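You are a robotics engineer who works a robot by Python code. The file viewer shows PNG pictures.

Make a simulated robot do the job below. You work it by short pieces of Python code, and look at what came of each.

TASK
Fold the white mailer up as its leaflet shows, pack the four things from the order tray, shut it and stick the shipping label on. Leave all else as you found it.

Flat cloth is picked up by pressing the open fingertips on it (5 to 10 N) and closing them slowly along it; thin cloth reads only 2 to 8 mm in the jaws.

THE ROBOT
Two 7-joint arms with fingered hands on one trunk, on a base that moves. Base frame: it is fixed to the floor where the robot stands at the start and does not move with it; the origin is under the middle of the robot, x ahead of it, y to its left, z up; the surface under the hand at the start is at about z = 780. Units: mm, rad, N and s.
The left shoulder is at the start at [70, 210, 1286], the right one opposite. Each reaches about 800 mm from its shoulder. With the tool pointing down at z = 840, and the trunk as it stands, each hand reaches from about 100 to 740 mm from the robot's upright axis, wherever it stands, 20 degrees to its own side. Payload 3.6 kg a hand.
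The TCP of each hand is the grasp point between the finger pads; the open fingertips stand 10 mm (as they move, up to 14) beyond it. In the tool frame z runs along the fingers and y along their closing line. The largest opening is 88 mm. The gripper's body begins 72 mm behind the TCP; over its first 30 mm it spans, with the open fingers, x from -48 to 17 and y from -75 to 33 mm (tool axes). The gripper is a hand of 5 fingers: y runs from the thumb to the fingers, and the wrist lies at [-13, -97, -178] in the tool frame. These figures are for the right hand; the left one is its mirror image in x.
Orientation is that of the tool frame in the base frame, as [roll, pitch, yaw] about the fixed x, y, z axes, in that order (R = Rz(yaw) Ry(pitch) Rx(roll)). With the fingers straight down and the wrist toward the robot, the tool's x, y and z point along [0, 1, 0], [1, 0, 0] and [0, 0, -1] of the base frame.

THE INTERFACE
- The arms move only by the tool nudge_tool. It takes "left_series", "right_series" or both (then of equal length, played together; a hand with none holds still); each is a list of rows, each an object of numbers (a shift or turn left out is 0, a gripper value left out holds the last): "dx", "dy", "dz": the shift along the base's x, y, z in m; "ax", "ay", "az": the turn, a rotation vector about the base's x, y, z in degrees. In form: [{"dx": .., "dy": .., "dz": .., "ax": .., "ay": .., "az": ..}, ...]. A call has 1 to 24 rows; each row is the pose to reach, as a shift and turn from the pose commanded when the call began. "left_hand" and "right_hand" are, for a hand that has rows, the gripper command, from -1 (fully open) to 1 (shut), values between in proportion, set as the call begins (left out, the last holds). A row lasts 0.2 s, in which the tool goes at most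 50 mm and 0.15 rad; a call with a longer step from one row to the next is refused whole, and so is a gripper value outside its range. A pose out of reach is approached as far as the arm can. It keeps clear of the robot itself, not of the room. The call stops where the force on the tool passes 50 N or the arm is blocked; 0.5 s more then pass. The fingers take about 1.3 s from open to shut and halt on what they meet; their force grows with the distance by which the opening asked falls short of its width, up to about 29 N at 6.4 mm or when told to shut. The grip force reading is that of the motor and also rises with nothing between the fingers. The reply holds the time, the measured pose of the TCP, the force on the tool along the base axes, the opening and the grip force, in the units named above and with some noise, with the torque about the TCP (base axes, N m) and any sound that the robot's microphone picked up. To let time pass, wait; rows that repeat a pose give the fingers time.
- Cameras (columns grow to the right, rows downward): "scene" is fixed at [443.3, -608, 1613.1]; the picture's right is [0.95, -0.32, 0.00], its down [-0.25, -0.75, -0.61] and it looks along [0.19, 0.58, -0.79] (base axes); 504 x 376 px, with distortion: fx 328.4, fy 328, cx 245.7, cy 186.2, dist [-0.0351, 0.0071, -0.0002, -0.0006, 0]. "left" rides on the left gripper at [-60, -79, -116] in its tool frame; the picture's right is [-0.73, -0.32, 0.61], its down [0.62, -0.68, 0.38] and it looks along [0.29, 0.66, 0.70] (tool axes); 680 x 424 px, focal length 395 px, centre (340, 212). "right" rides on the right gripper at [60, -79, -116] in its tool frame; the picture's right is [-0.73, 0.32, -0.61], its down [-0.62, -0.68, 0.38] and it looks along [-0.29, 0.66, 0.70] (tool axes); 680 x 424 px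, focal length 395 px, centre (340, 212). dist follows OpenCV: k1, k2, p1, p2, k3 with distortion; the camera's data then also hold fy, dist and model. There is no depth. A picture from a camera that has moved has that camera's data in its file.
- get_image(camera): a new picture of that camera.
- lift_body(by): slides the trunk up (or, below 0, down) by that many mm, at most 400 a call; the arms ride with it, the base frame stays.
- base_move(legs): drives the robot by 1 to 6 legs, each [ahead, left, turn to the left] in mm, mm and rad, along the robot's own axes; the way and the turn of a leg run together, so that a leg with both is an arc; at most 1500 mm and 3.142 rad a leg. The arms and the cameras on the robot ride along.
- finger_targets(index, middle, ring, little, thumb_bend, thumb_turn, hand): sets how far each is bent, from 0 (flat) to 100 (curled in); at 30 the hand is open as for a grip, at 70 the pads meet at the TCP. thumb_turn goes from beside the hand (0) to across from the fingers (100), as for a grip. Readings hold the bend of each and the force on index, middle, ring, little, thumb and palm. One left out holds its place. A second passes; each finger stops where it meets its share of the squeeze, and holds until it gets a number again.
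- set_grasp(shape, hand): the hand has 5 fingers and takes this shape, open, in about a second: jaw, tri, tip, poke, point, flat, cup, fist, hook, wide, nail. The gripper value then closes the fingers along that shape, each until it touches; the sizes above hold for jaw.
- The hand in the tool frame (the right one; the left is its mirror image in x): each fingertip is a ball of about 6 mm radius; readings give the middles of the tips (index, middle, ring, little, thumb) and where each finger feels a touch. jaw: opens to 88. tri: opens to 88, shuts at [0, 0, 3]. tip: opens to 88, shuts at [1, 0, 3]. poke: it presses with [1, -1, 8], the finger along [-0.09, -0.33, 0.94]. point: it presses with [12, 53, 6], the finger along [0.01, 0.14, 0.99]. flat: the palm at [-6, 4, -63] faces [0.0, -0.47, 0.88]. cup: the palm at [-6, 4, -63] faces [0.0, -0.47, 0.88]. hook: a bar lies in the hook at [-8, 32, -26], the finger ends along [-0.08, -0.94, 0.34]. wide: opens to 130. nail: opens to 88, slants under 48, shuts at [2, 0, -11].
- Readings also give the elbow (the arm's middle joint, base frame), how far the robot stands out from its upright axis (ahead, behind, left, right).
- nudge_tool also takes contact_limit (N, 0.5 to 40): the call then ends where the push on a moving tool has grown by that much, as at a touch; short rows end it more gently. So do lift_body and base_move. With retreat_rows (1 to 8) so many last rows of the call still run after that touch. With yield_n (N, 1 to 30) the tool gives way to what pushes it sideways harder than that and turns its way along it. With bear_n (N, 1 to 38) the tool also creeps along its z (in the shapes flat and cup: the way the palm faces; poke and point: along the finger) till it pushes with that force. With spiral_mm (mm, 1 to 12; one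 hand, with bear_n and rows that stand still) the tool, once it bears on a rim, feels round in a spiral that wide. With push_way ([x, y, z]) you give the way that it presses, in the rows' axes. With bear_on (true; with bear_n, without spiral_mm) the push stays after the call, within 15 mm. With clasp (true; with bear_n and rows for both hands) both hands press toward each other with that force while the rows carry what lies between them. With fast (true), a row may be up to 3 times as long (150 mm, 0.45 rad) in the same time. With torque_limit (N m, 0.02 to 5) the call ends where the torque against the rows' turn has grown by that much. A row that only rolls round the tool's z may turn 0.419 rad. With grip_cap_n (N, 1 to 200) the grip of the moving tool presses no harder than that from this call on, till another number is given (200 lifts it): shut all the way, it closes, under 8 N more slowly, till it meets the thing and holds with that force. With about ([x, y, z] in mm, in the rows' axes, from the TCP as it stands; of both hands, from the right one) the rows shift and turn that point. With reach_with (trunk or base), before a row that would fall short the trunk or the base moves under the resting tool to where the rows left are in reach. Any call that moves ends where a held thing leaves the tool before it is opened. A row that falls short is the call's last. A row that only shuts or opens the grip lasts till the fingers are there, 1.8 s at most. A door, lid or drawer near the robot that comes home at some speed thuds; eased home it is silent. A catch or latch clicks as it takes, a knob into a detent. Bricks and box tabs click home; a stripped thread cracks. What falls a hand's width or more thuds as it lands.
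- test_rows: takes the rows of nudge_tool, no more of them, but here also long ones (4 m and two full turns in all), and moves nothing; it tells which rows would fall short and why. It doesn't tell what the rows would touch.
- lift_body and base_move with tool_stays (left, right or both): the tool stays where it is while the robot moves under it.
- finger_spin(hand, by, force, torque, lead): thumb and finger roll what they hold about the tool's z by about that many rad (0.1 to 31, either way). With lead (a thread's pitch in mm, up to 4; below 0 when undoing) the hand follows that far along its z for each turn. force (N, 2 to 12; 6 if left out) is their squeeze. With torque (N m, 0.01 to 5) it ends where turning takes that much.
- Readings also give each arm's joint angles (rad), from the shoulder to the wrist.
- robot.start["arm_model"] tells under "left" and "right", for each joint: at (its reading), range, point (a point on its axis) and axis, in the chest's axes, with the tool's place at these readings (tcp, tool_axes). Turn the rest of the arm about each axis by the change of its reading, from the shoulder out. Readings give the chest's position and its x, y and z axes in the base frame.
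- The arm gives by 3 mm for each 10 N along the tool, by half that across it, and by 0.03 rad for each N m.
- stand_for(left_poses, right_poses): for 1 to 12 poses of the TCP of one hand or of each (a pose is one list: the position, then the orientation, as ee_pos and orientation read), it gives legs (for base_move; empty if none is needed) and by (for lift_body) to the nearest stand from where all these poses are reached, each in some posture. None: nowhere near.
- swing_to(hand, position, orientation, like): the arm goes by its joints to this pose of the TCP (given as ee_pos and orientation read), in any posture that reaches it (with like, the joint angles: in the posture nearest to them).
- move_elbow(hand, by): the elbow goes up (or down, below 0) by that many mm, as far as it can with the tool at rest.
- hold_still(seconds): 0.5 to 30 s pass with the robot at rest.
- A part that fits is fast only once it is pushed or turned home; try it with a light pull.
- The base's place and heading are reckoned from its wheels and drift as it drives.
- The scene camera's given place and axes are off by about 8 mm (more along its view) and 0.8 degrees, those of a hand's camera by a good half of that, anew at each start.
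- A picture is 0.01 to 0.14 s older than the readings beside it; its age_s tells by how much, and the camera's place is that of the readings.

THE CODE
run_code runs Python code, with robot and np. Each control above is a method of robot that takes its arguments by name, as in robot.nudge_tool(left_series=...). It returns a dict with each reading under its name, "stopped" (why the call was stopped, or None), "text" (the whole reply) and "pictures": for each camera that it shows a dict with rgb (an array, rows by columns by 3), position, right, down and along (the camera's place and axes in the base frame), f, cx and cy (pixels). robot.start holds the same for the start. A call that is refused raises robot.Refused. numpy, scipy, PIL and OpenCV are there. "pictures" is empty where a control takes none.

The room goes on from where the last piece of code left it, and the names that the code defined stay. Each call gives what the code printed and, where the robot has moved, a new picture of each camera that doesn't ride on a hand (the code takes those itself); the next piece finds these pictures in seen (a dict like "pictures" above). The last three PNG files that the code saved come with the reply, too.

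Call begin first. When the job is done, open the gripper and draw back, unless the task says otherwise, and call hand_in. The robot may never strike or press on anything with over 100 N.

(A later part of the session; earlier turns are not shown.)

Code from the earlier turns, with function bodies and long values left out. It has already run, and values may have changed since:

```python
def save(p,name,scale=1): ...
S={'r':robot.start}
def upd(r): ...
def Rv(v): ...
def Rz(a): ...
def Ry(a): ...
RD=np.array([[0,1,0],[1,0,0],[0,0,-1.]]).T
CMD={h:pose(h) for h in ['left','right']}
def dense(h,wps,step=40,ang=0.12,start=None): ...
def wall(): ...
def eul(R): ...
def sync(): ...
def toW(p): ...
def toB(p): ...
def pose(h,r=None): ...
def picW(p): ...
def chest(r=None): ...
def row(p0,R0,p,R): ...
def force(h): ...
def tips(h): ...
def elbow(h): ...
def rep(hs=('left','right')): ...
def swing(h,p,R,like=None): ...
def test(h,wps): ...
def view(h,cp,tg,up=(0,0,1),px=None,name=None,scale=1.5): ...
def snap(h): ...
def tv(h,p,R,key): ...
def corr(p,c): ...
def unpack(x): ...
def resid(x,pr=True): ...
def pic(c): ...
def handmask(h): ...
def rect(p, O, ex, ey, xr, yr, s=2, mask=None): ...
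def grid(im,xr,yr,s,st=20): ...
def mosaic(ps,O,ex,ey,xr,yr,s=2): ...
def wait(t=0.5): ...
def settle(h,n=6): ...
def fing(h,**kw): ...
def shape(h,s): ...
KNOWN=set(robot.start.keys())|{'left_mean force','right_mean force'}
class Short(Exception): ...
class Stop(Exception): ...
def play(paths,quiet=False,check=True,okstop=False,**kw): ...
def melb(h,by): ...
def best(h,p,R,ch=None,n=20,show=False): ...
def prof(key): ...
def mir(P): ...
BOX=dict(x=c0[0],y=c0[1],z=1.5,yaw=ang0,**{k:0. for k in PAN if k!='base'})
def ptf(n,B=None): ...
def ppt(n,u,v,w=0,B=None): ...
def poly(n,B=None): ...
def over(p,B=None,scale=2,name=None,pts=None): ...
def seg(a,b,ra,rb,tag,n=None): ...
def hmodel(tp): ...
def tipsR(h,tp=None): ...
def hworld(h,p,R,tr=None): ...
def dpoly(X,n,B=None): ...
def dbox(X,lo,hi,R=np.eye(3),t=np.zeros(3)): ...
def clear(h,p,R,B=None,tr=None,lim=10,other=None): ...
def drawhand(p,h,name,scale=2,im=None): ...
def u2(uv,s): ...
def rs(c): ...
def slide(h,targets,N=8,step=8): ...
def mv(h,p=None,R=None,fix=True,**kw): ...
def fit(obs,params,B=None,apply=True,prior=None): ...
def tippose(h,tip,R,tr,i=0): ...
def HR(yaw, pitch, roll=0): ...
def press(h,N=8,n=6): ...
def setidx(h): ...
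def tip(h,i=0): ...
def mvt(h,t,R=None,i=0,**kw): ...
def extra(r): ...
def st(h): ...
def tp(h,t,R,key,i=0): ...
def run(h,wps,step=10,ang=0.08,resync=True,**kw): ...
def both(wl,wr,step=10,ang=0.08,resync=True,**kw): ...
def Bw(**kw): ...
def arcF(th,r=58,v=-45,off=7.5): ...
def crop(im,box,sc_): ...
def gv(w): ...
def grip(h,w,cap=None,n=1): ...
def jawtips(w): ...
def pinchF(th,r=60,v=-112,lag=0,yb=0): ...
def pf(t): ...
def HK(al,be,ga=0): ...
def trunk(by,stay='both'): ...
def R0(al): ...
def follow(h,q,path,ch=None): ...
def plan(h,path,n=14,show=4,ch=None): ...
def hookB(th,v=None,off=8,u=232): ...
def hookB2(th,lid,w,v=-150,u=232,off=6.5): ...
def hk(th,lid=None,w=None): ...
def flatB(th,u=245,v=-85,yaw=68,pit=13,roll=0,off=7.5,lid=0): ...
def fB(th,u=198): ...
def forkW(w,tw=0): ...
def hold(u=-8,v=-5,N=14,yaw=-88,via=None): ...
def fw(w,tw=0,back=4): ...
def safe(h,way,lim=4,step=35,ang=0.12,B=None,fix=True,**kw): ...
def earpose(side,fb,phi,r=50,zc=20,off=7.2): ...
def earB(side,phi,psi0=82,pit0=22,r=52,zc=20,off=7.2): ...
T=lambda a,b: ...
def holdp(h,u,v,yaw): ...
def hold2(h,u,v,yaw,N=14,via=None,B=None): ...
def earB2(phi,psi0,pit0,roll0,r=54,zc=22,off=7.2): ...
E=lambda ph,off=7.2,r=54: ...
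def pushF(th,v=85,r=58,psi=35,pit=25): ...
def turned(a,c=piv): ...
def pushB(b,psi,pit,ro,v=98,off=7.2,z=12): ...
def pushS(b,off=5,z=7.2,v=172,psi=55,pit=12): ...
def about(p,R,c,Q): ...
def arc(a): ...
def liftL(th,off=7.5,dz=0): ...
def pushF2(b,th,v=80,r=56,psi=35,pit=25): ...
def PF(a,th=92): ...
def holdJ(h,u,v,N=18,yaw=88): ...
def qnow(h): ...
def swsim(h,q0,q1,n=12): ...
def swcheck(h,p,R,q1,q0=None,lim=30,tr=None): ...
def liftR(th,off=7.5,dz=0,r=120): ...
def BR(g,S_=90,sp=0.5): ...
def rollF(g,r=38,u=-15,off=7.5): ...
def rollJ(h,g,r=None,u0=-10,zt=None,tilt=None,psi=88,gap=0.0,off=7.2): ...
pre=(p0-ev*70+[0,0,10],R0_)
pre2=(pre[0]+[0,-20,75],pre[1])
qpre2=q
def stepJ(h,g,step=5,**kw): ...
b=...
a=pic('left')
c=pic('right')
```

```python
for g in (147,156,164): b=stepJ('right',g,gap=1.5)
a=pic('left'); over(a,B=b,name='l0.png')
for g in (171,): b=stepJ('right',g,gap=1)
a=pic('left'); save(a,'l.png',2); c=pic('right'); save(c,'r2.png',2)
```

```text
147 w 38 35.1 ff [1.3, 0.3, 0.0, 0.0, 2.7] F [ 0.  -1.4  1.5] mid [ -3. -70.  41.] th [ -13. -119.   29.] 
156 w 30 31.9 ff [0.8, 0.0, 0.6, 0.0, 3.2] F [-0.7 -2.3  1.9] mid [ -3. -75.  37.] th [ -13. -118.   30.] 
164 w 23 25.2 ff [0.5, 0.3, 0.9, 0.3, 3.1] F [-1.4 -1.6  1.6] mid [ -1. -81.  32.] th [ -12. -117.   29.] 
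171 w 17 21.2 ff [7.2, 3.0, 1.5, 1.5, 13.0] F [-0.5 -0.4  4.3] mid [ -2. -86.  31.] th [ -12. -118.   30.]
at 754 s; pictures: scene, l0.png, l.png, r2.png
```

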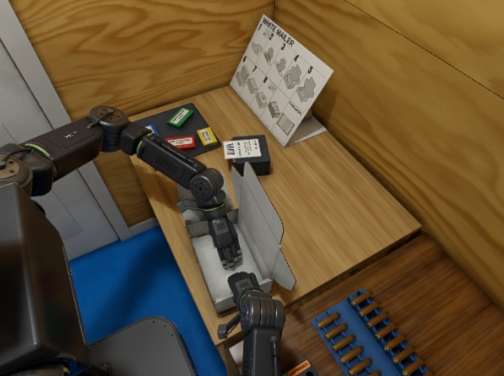

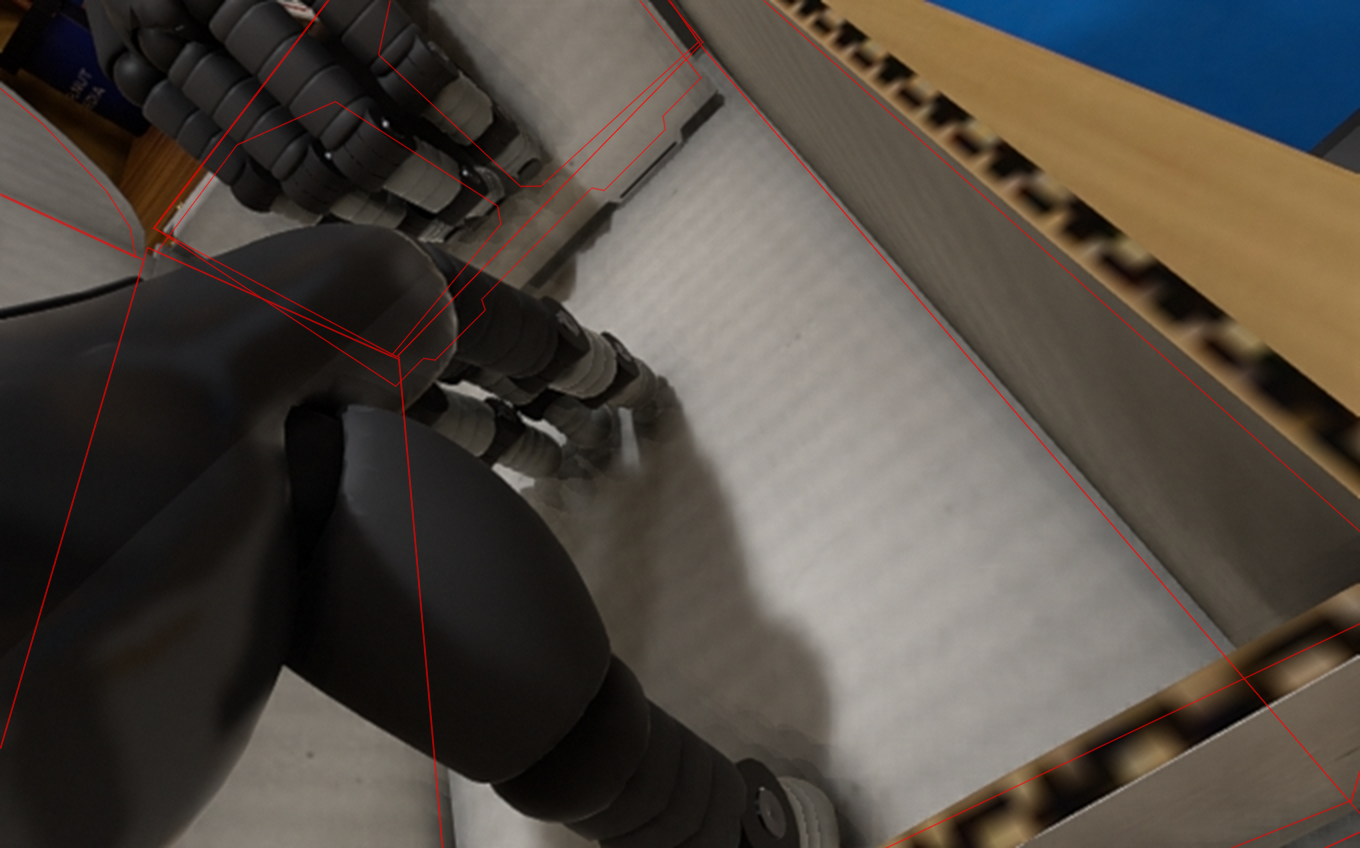

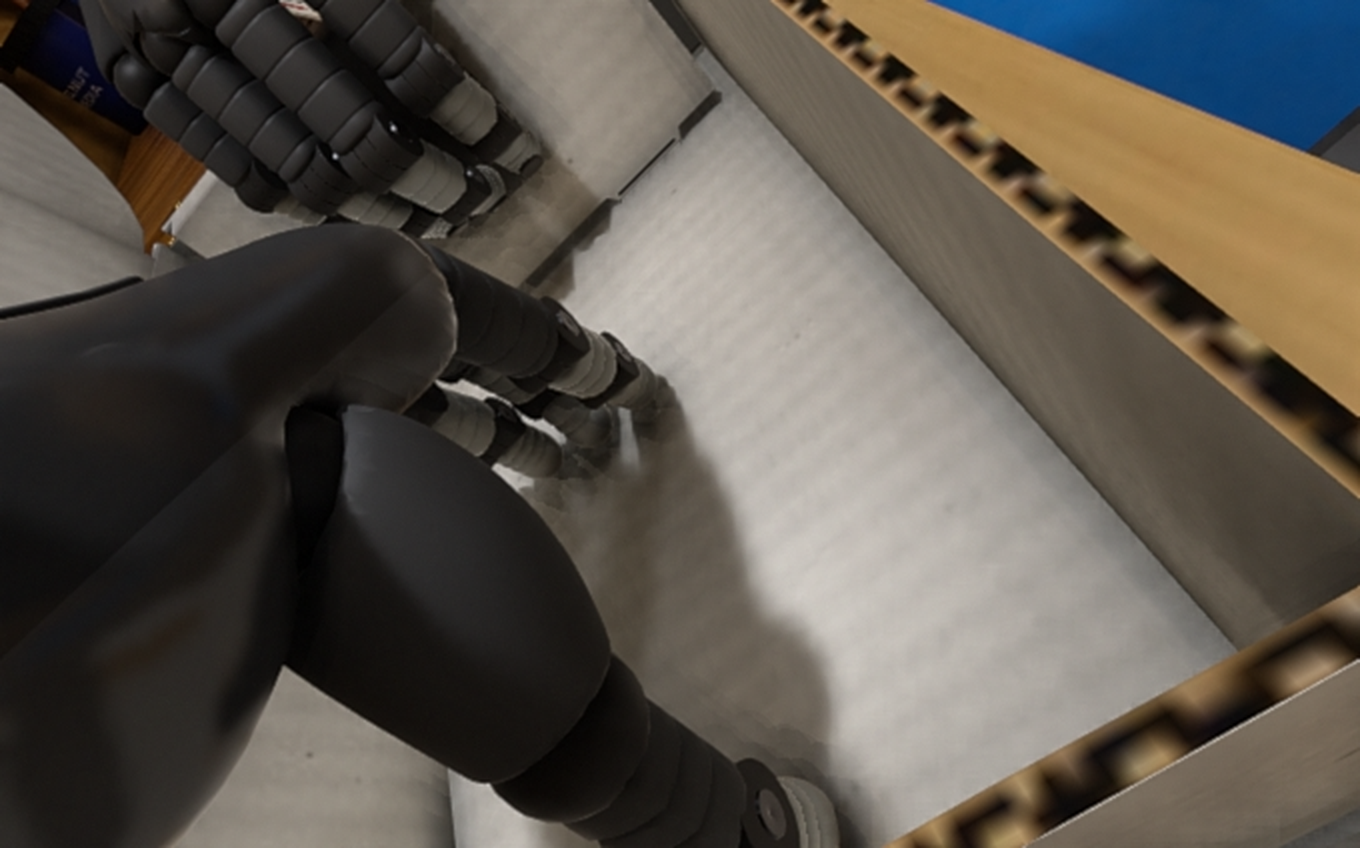

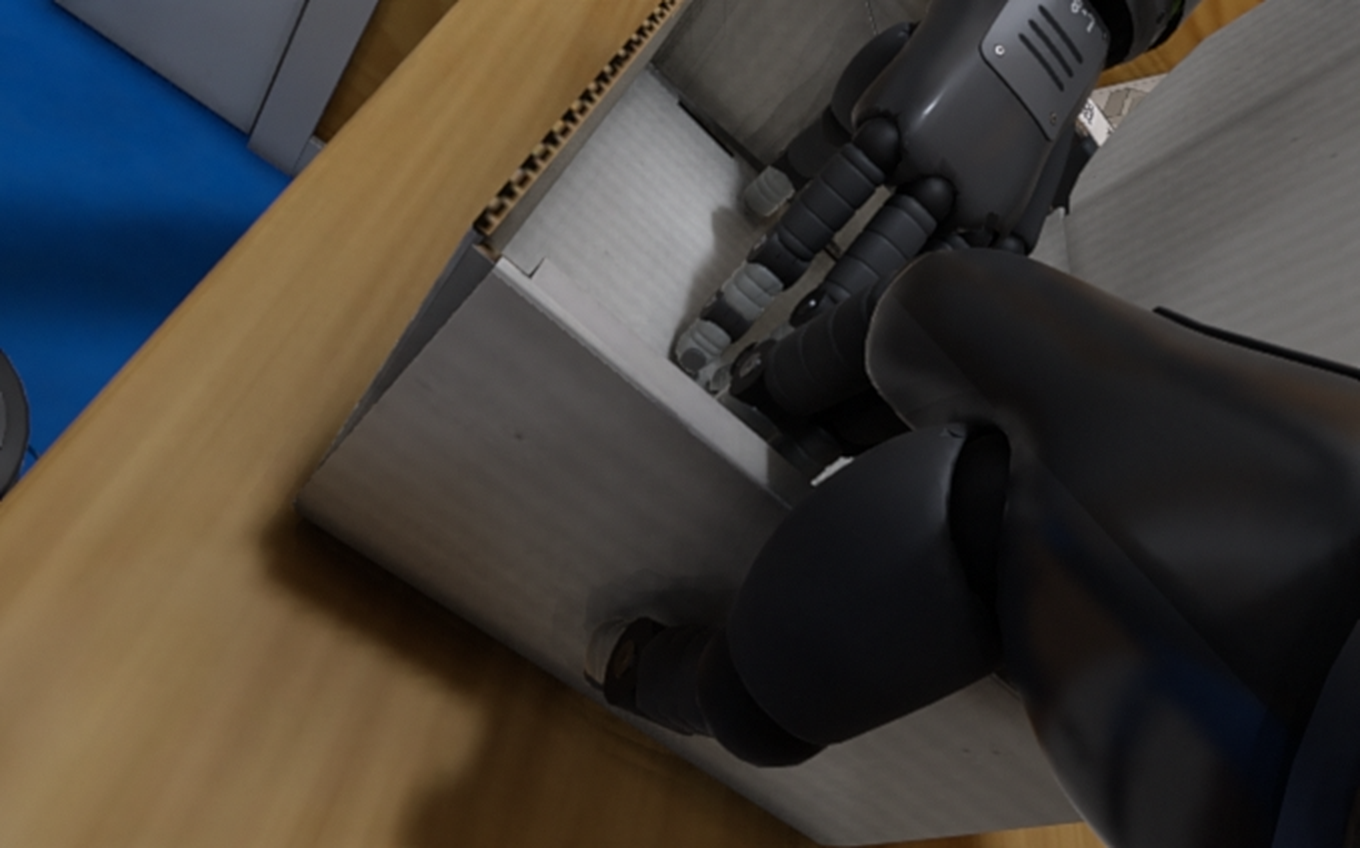

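```python
def sq(h,w_,ds=0,dz=0,cap=None):
    sg=-1 if h=='right' else 1
    p,R=CMD[h]; q=(p+Rz(BOX['yaw'])[:,1]*sg*ds+[0,0,dz],R)
    kw={h+'_hand':gv(w_) if w_>0 else 1}
    if cap: kw['grip_cap_n']=cap
    r=play({h:[q,q,q]},**kw); r=wait(0.5)
    Rb=Rz(BOX['yaw']); T=(tips(h)-ppt('base',0,0))@Rb
    print('w',round(w_),r[h+'_grip_width'],'ff',r[h+'_finger forces'][:6],'F',(Rb.T@force(h)).round(1),'idx',T[0].round(),'mid',T[1].round(),'th',T[4].round(),extra(r))
sq('right',12,ds=1,cap=200)
a=pic('left'); save(a,'l.png',2)
```

```text
w 12 16.9 ff [9.7, 5.3, 1.6, 1.9, 21.0, 0.0] F [ 0.  -3.   3.8] idx [-17. -90.  31.] mid [ -2. -90.  32.] th [ -13. -119.   30.]
at 759 s; pictures: scene, l.png
```

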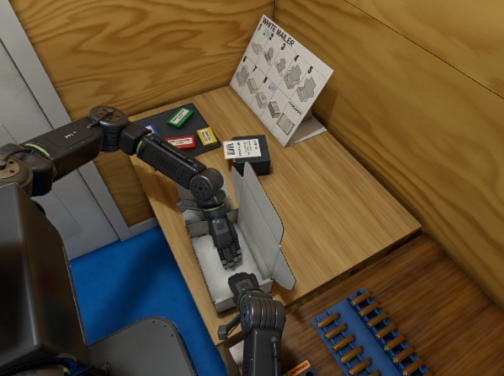

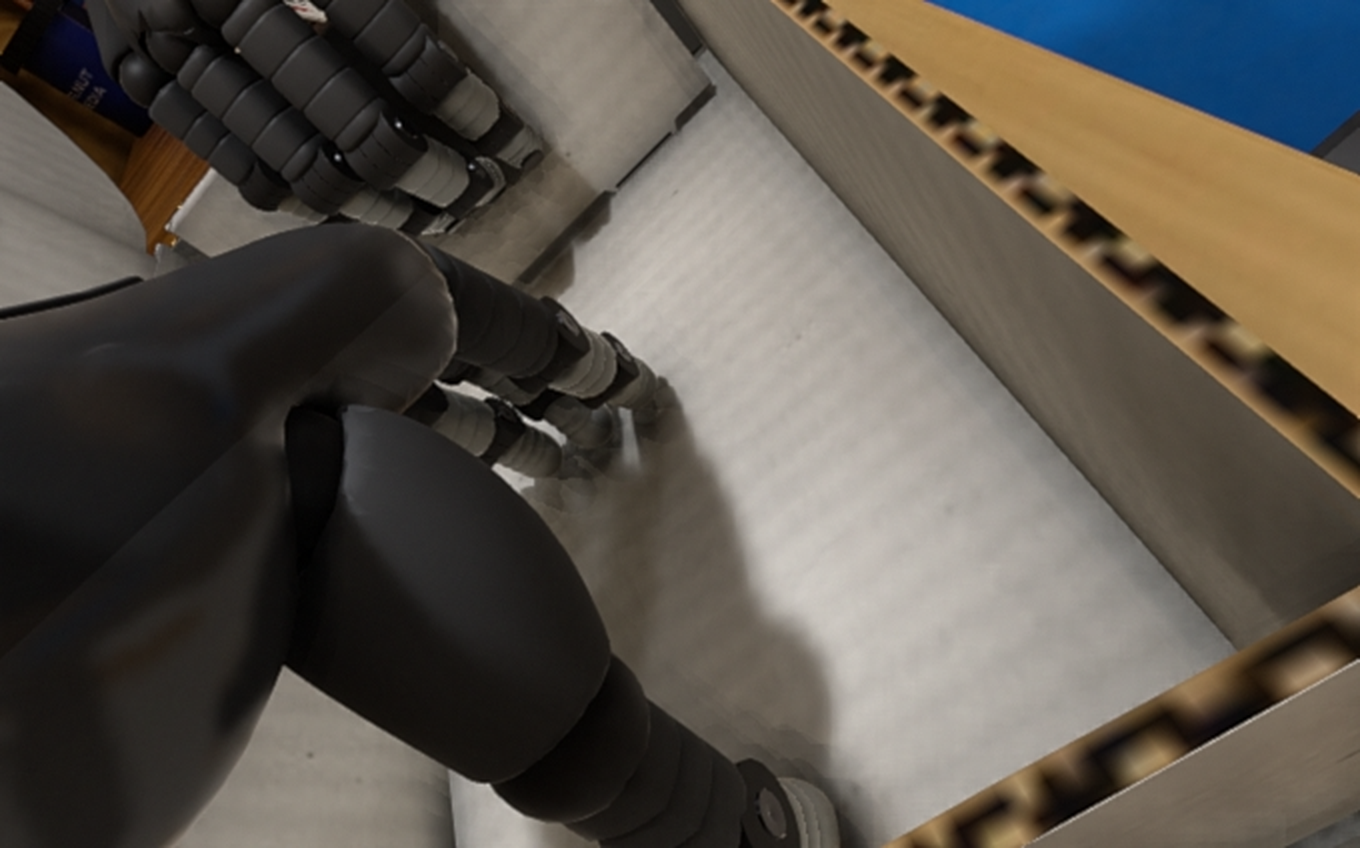

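```python
sq('right',0,ds=3)
a=pic('left'); save(a,'l.png',2); c=pic('right'); save(c,'r2.png',2)
```

```text
w 0 14.6 ff [11.8, 5.9, 1.9, 2.5, 23.7, 0.0] F [ 1.2 -1.3  2. ] idx [-16. -91.  31.] mid [ -2. -92.  32.] th [ -12. -118.   30.]
at 763 s; pictures: scene, l.png, r2.png
```

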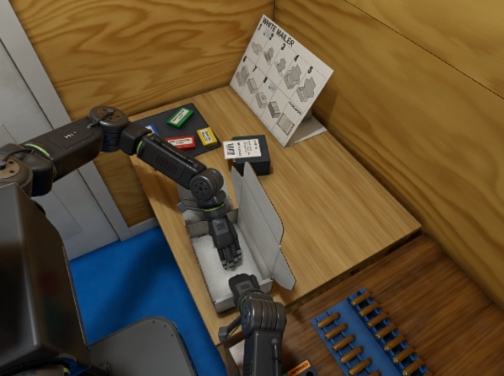

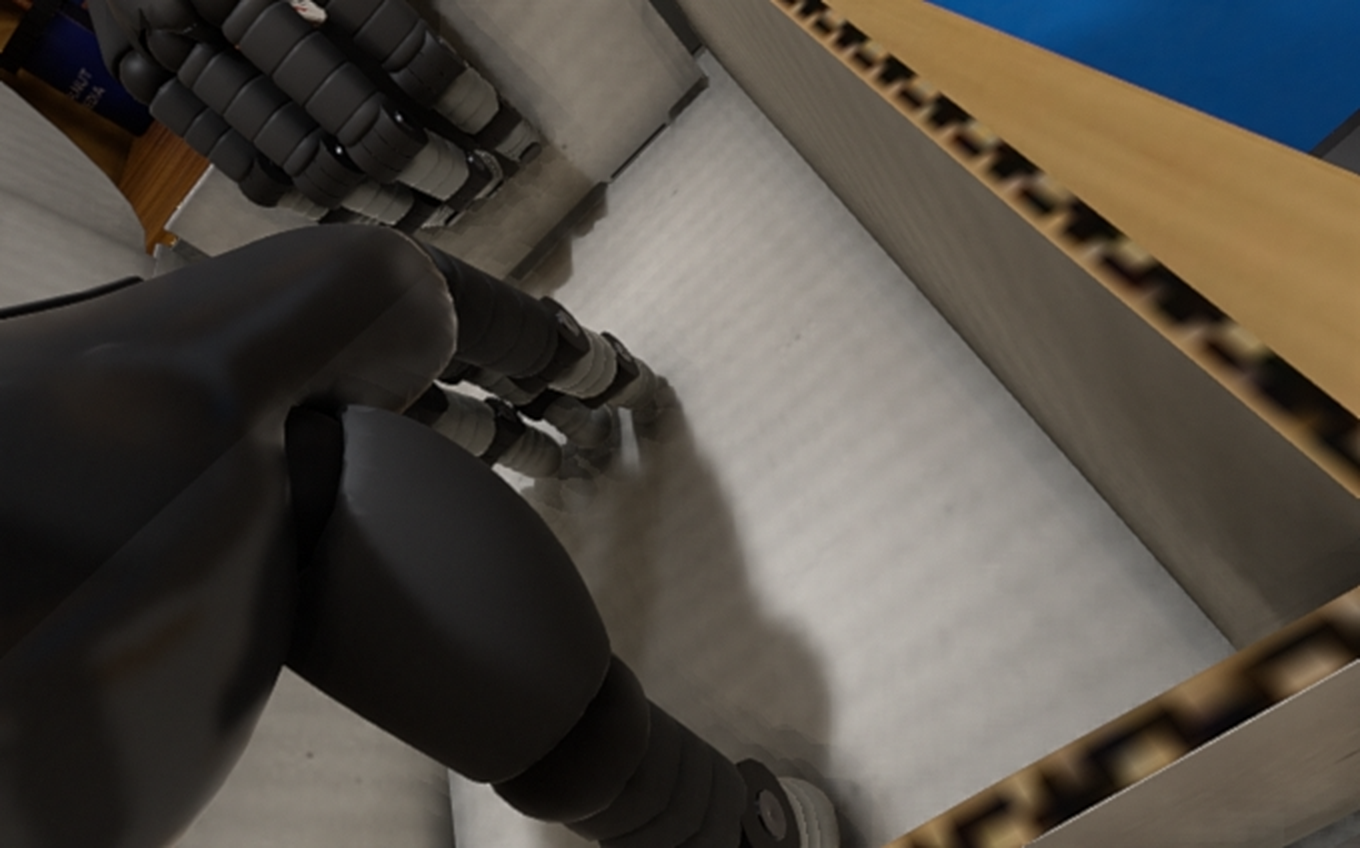

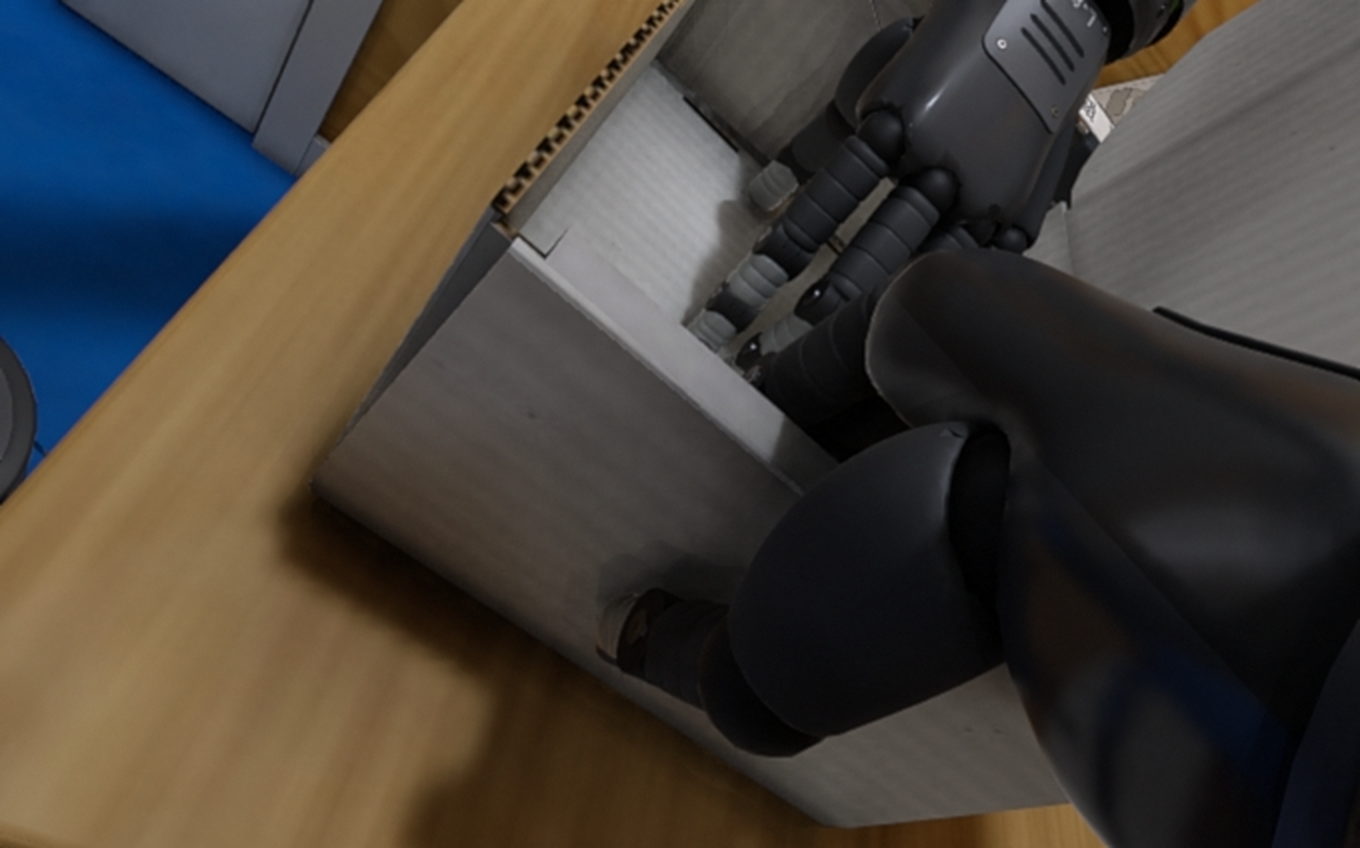

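```python
def show(h):
    r=S['r']; Rb=Rz(BOX['yaw']); T=(tips(h)-ppt('base',0,0))@Rb
    print(r[h+'_grip_width'],r[h+'_grasp_force'],'ff',r[h+'_finger forces'][:6],'F',(Rb.T@force(h)).round(1),'idx',T[0].round(),'mid',T[1].round(),'th',T[4].round(),extra(r))
wait(2); show('right')
def tiltby(h,a):
    sg=1 if h=='right' else -1
    p,R=CMD[h]; c=(tips(h)[4]+tips(h)[0])/2
    q=about(p,R,c,Rv(Rz(BOX['yaw'])[:,0]*a*sg)); play({h:dense(h,[q],3,0.03)}); wait(0.7); show(h)
tiltby('right',5); tiltby('right',5)
a=pic('left'); save(a,'l.png',2); c=pic('right'); save(c,'r2.png',2)
```

```text
14.2 28.3 ff [9.2, 4.4, 1.1, 2.9, 22.5, 0.0] F [ 1.1 -5.2  0.5] idx [-17. -96.  31.] mid [ -2. -95.  32.] th [ -13. -118.   30.] 
13.0 29.1 ff [6.3, 3.2, 1.3, 4.4, 22.8, 0.0] F [ 0.3 -7.7  1.8] idx [ -17. -100.   30.] mid [ -2. -99.  31.] th [ -13. -116.   29.] 
9.6 28.4 ff [7.6, 4.5, 1.6, 8.8, 28.8, 0.0] F [ 1.9 -5.7  2.1] idx [ -16. -100.   32.] mid [ -2. -99.  33.] th [ -13. -116.   29.]
at 772 s; pictures: scene, l.png, r2.png
```

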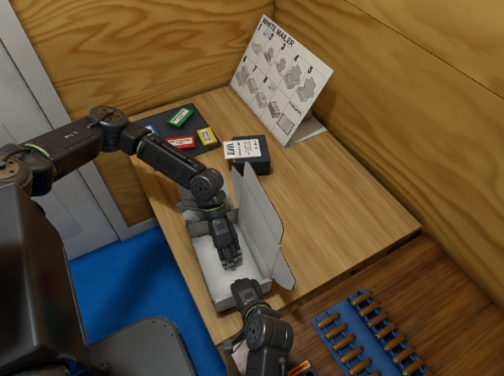

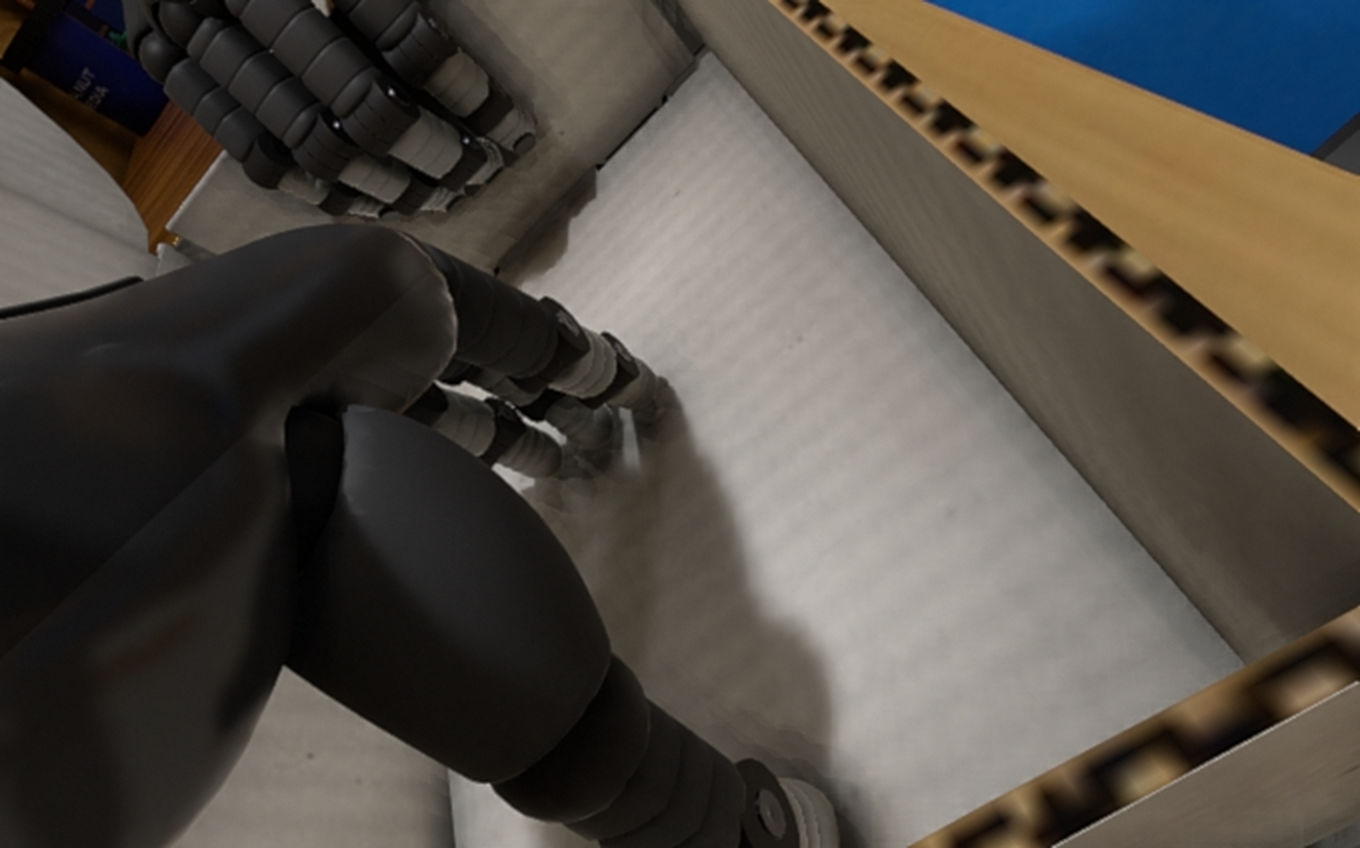

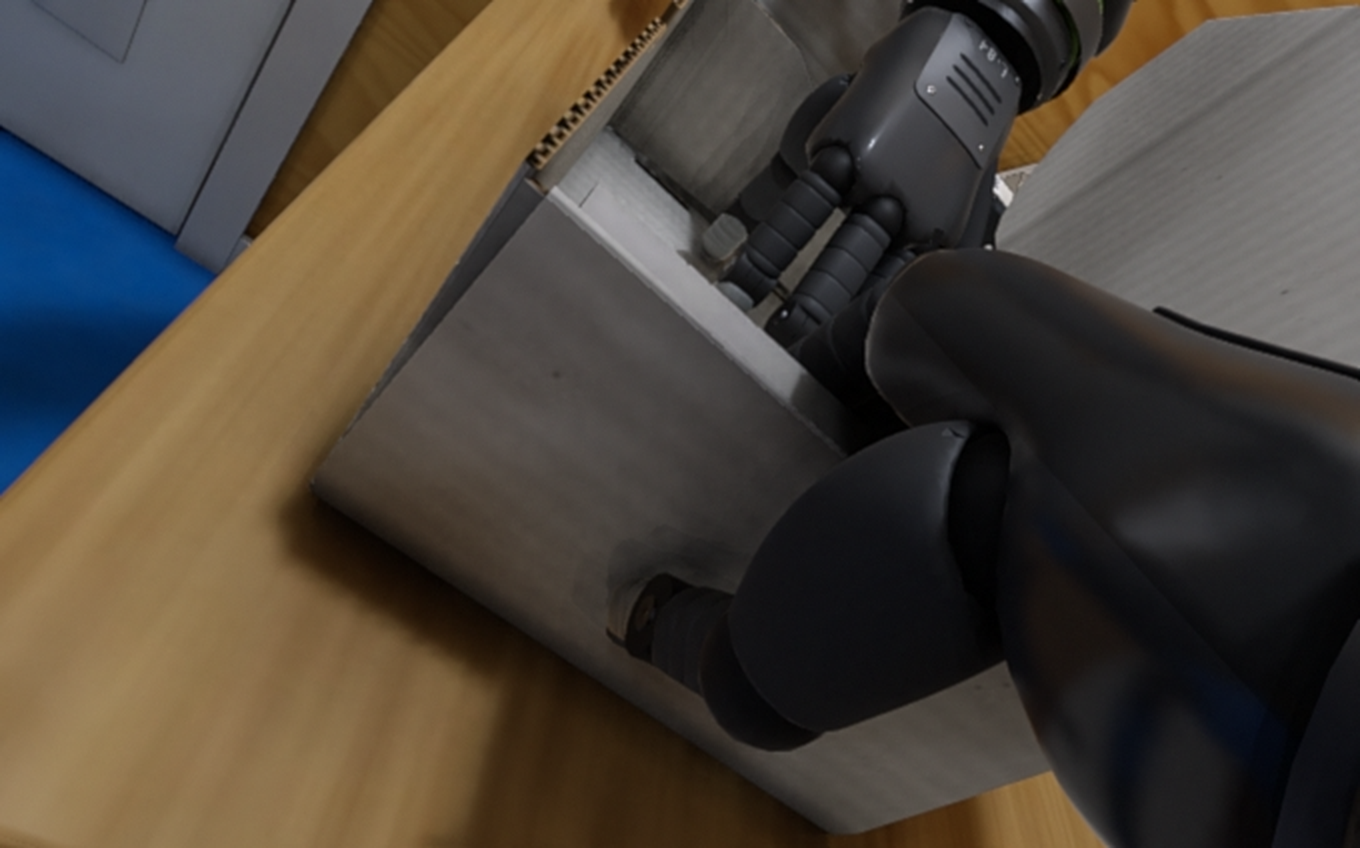

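```python
print(KNOWN); print(S['r']['text'])
LOG=[]
_upd=upd
def upd(r):
    t=r.get('text','')
    for l in t.split('\n'):
        if any(k in l.lower() for k in ('sound','click','thud','crack','heard','snap')): print('  SOUND:',l); LOG.append(l)
    return _upd(r)
tiltby('right',-8)
sq('right',45,ds=-6)
a=pic('left'); save(a,'l.png',2); c=pic('right'); save(c,'r2.png',2)
```

```text
{'right_grasp_force', 'right_wrist_force', 'right_orientation', 'right_shape', 'trunk travel left (down, up)', 'left_ee_pos', 'robot x, y, heading', 'left_elbow', 'left_joint angles', 'left_grip_width', 'text', 'left_mean force', 'left_ft_torque', 'stands out', 'right_ft_torque', 'right_grip_width', 'right_joint angles', 'clock', 'right_elbow', 'arm_model', 'left_fingertips', 'right_mean force', 'right_bend', 'left_orientation', 'left_bend', 'right_fingertips', 'left_grasp_force', 'chest position', 'right_ee_pos', 'left_finger forces', 'left_shape', 'left_wrist_force', 'pictures', 'chest axes', 'right_finger forces', 'stopped'}
clock: 771.2
left_ee_pos: [520.7, -207.9, 791.7]
left_orientation: [3.115, -0.005, 0.087]
left_wrist_force: [0.5, 3.4, 18.4]
left_mean force: [0.48, 3.53, 17.98]
left_still pressing with: 18
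left_ft_torque: [-0.35, -0.14, -0.03]
left_grip_width: 78.1
left_grasp_force: 0.1
left_shape: jaw
left_bend: [30.0, 30.0, 30.0, 30.0, 38.0, 97.0]
left_finger forces: [0.0, 12.7, 0.0, 0.0, 5.4, 0.1]
left_fingertips: [[-5.3, 49.0, 2.0], [9.7, 50.5, 4.0], [23.2, 50.0, 1.8], [36.1, 48.2, -15.8], [-0.6, -47.5, 0.8]]
left_touch: [-, [8.5, 52.3, 9.5], -, -, [-3.6, -50.6, 6.9]]
left_joint angles: [1.079, 0.803, -1.52, 1.782, 1.681, -0.845, -0.887]
left_elbow: [316.8, 87.7, 1038.9]
right_ee_pos: [524.0, -355.8, 813.6]
right_orientation: [2.916, -0.008, -3.102]
right_wrist_force: [2.2, -5.6, 2.1]
right_mean force: [0.39, -6.04, 2.08]
right_ft_torque: [-0.42, -0.01, 0.38]
right_grip_width: 9.6
right_grasp_force: 28.4
right_shape: jaw
right_bend: [70.0, 69.0, 67.0, 67.0, 64.0, 100.0]
right_finger forces: [7.6, 4.5, 1.6, 8.8, 28.8, 0.0]
right_fingertips: [[4.0, 8.2, 1.3], [-9.7, 9.0, 1.0], [-23.0, 10.5, -1.0], [-36.1, 11.8, -10.9], [0.3, -7.7, 0.4]]
right_touch: [[4.8, 5.4, 1.8], [-9.2, 4.9, 2.0], [-23.0, 5.6, -2.0], [-36.9, 9.0, -12.0], [-1.1, -4.6, 1.3]]
right_joint angles: [0.578, 0.812, -0.963, 1.963, 1.431, -0.885, -0.682]
right_elbow: [390.2, -740.8, 970.6]
trunk travel left (down, up): [-686.0, 254.0]
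robot x, y, heading: [113.0, -365.9, 0.175]
stands out: [503.0, 267.0, 476.0, 493.0]
chest position: [113.7, -363.9, 1150.5]
chest axes: [[0.9855, 0.1698, -0.0006], [-0.1698, 0.9855, 0.0007], [0.0007, -0.0006, 1.0]]
8.1 28.8 ff [8.2, 4.9, 3.1, 4.8, 25.6, 0.1] F [ 1.2 -4.5  1.6] idx [ -18. -100.   30.] mid [ -3. -99.  31.] th [ -13. -115.   30.] 
  SOUND: heard: click, click, click, click
  >> heard: click, click, click, click
w 45 43.9 ff [0.0, 0.0, 0.0, 0.0, 0.0, 0.1] F [ 0.1 -0.5  0.6] idx [-16. -71.  30.] mid [ -2. -71.  30.] th [ -13. -129.   24.]
at 779 s; pictures: scene, l.png, r2.png
```

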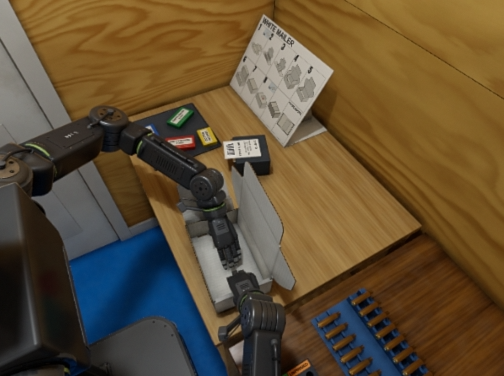

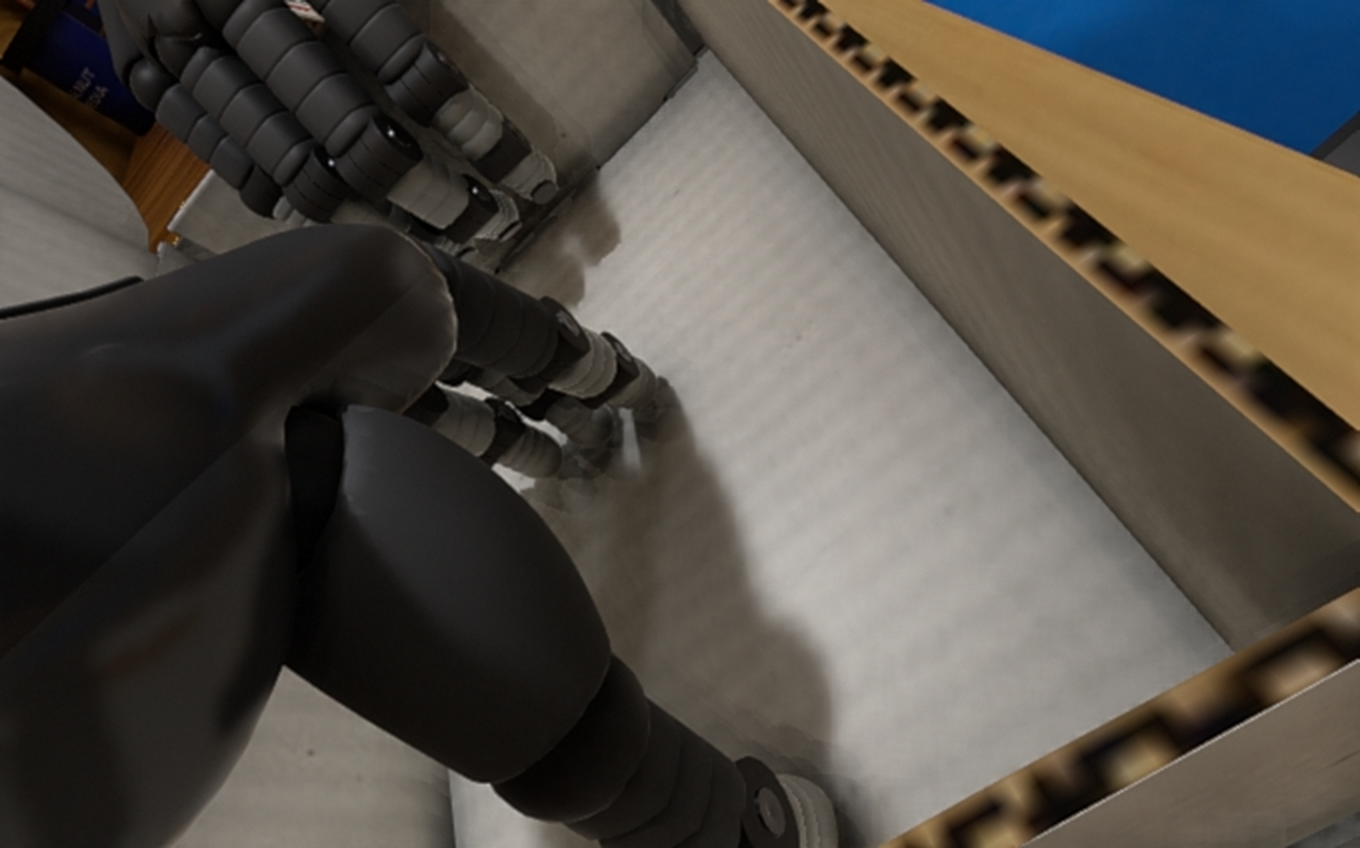

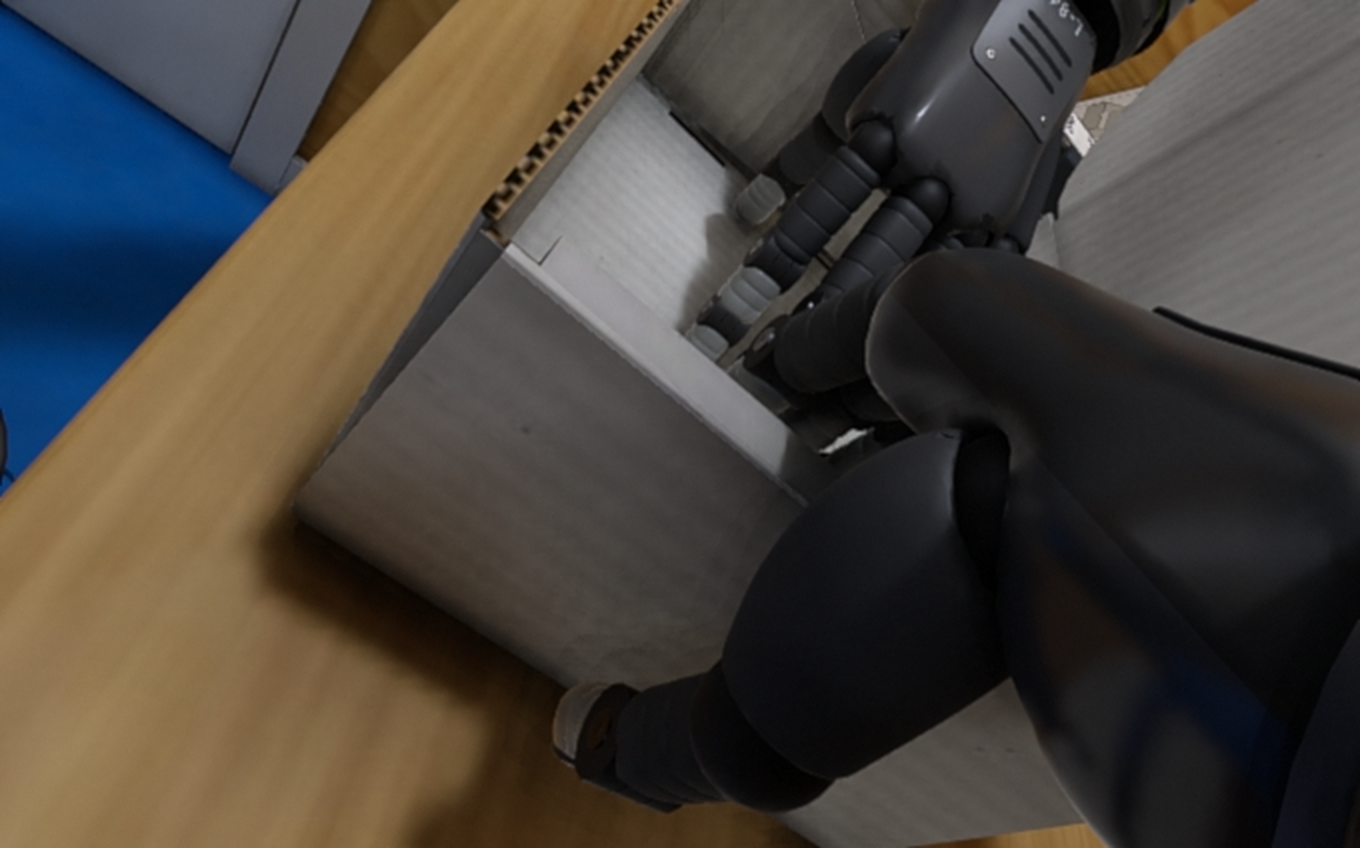

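```python
BOX.update(SR=90,PR=90,IR=90,eFR=90,eBR=90,SL=55)
p,R=pose('left'); run('left',[(p+[0,0,25],R)],step=8)
safe('left',[(p+[-8,0,165],R)],lim=2,fix=False)
PA=pic('left'); over(PA,name='l.png'); PC=pic('right'); over(PC,name='r.png')
def upJ(h,th,r=52,u0=-10,tilt=52,psi=88,off=7.2):
    side='R' if h=='right' else 'L'; sg=-1 if side=='R' else 1
    b=Bw(**{'S'+side:th}); R=Rz(BOX['yaw'])@Rz(-sg*psi)@Ry(-tilt)@RD
    tt=jawtips(83)[1].copy(); tt[0]=0
    return ppt('I'+side,u0,sg*(197.5+r),-off,b)-R@tt,R,b
for th in (50,56,65,75,85):
    p,R,b=upJ('left',th,r=np.interp(th,[50,90],[56,47])); print(th,p.round(),clear('left',p,R,B=b if th>55 else BOX,tr=jawtips(83),lim=30))
path=[upJ('left',th)[:2] for th in (48,65,80)]+[rollJ('left',g)[:2] for g in (0,30,60,90,105,120,135,150,165,180)]
o=plan('left',path,n=16,show=5); print(qnow('left')); m,Q=follow('left',qnow('left'),path[::-1]); print(m); print(np.round(Q[::3],2))
```

```text
left: pos [113.4 206.5  28.9] err [-0.9  0.8 -7.9] 0.9deg F [-0.3  0.3  0.1] w 85.2 ff [0.0, 0.0, 0.0, 0.0, 0.0, 0.0] elb [-32. 536. 270.]
left: pos [108.  205.5 175.8] err [ 1.6 -0.3 -1. ] 0.2deg F [-0.3  0.1  0.1] w 85.2 ff [0.0, 0.0, 0.0, 0.0, 0.0, 0.1] elb [-29. 550. 333.]
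50 [135. 403.  70.] {'IL': ('middleT', 12.7), 'table': ('thumbT', 23.9), 'tray': ('wrist', 29.0)}
56 [133. 391.  78.] {'IL': ('middleT', 0.5)}
65 [131. 372.  88.] {'IL': ('middleT', 0.5)}
75 [128. 350.  95.] {'IL': ('middleT', 0.5)}
85 [125. 327.  98.] {'IL': ('middleT', 0.5)}
[ 1.3  0.9 -1.4  2.   1.8 -1.1 -0.6]
-1
[[ 1.1  1.  -1.5  1.8  1.8 -0.9 -1. ]
 [ 0.9  1.  -1.3  1.7  2.2 -0.9 -1.4]
 [ 0.7  0.9 -1.1  1.5  2.6 -1.1 -1.8]
 [ 0.7  1.  -1.   1.4  2.8 -1.3 -1.9]]
at 785 s; pictures: scene, l.png, r.png
```

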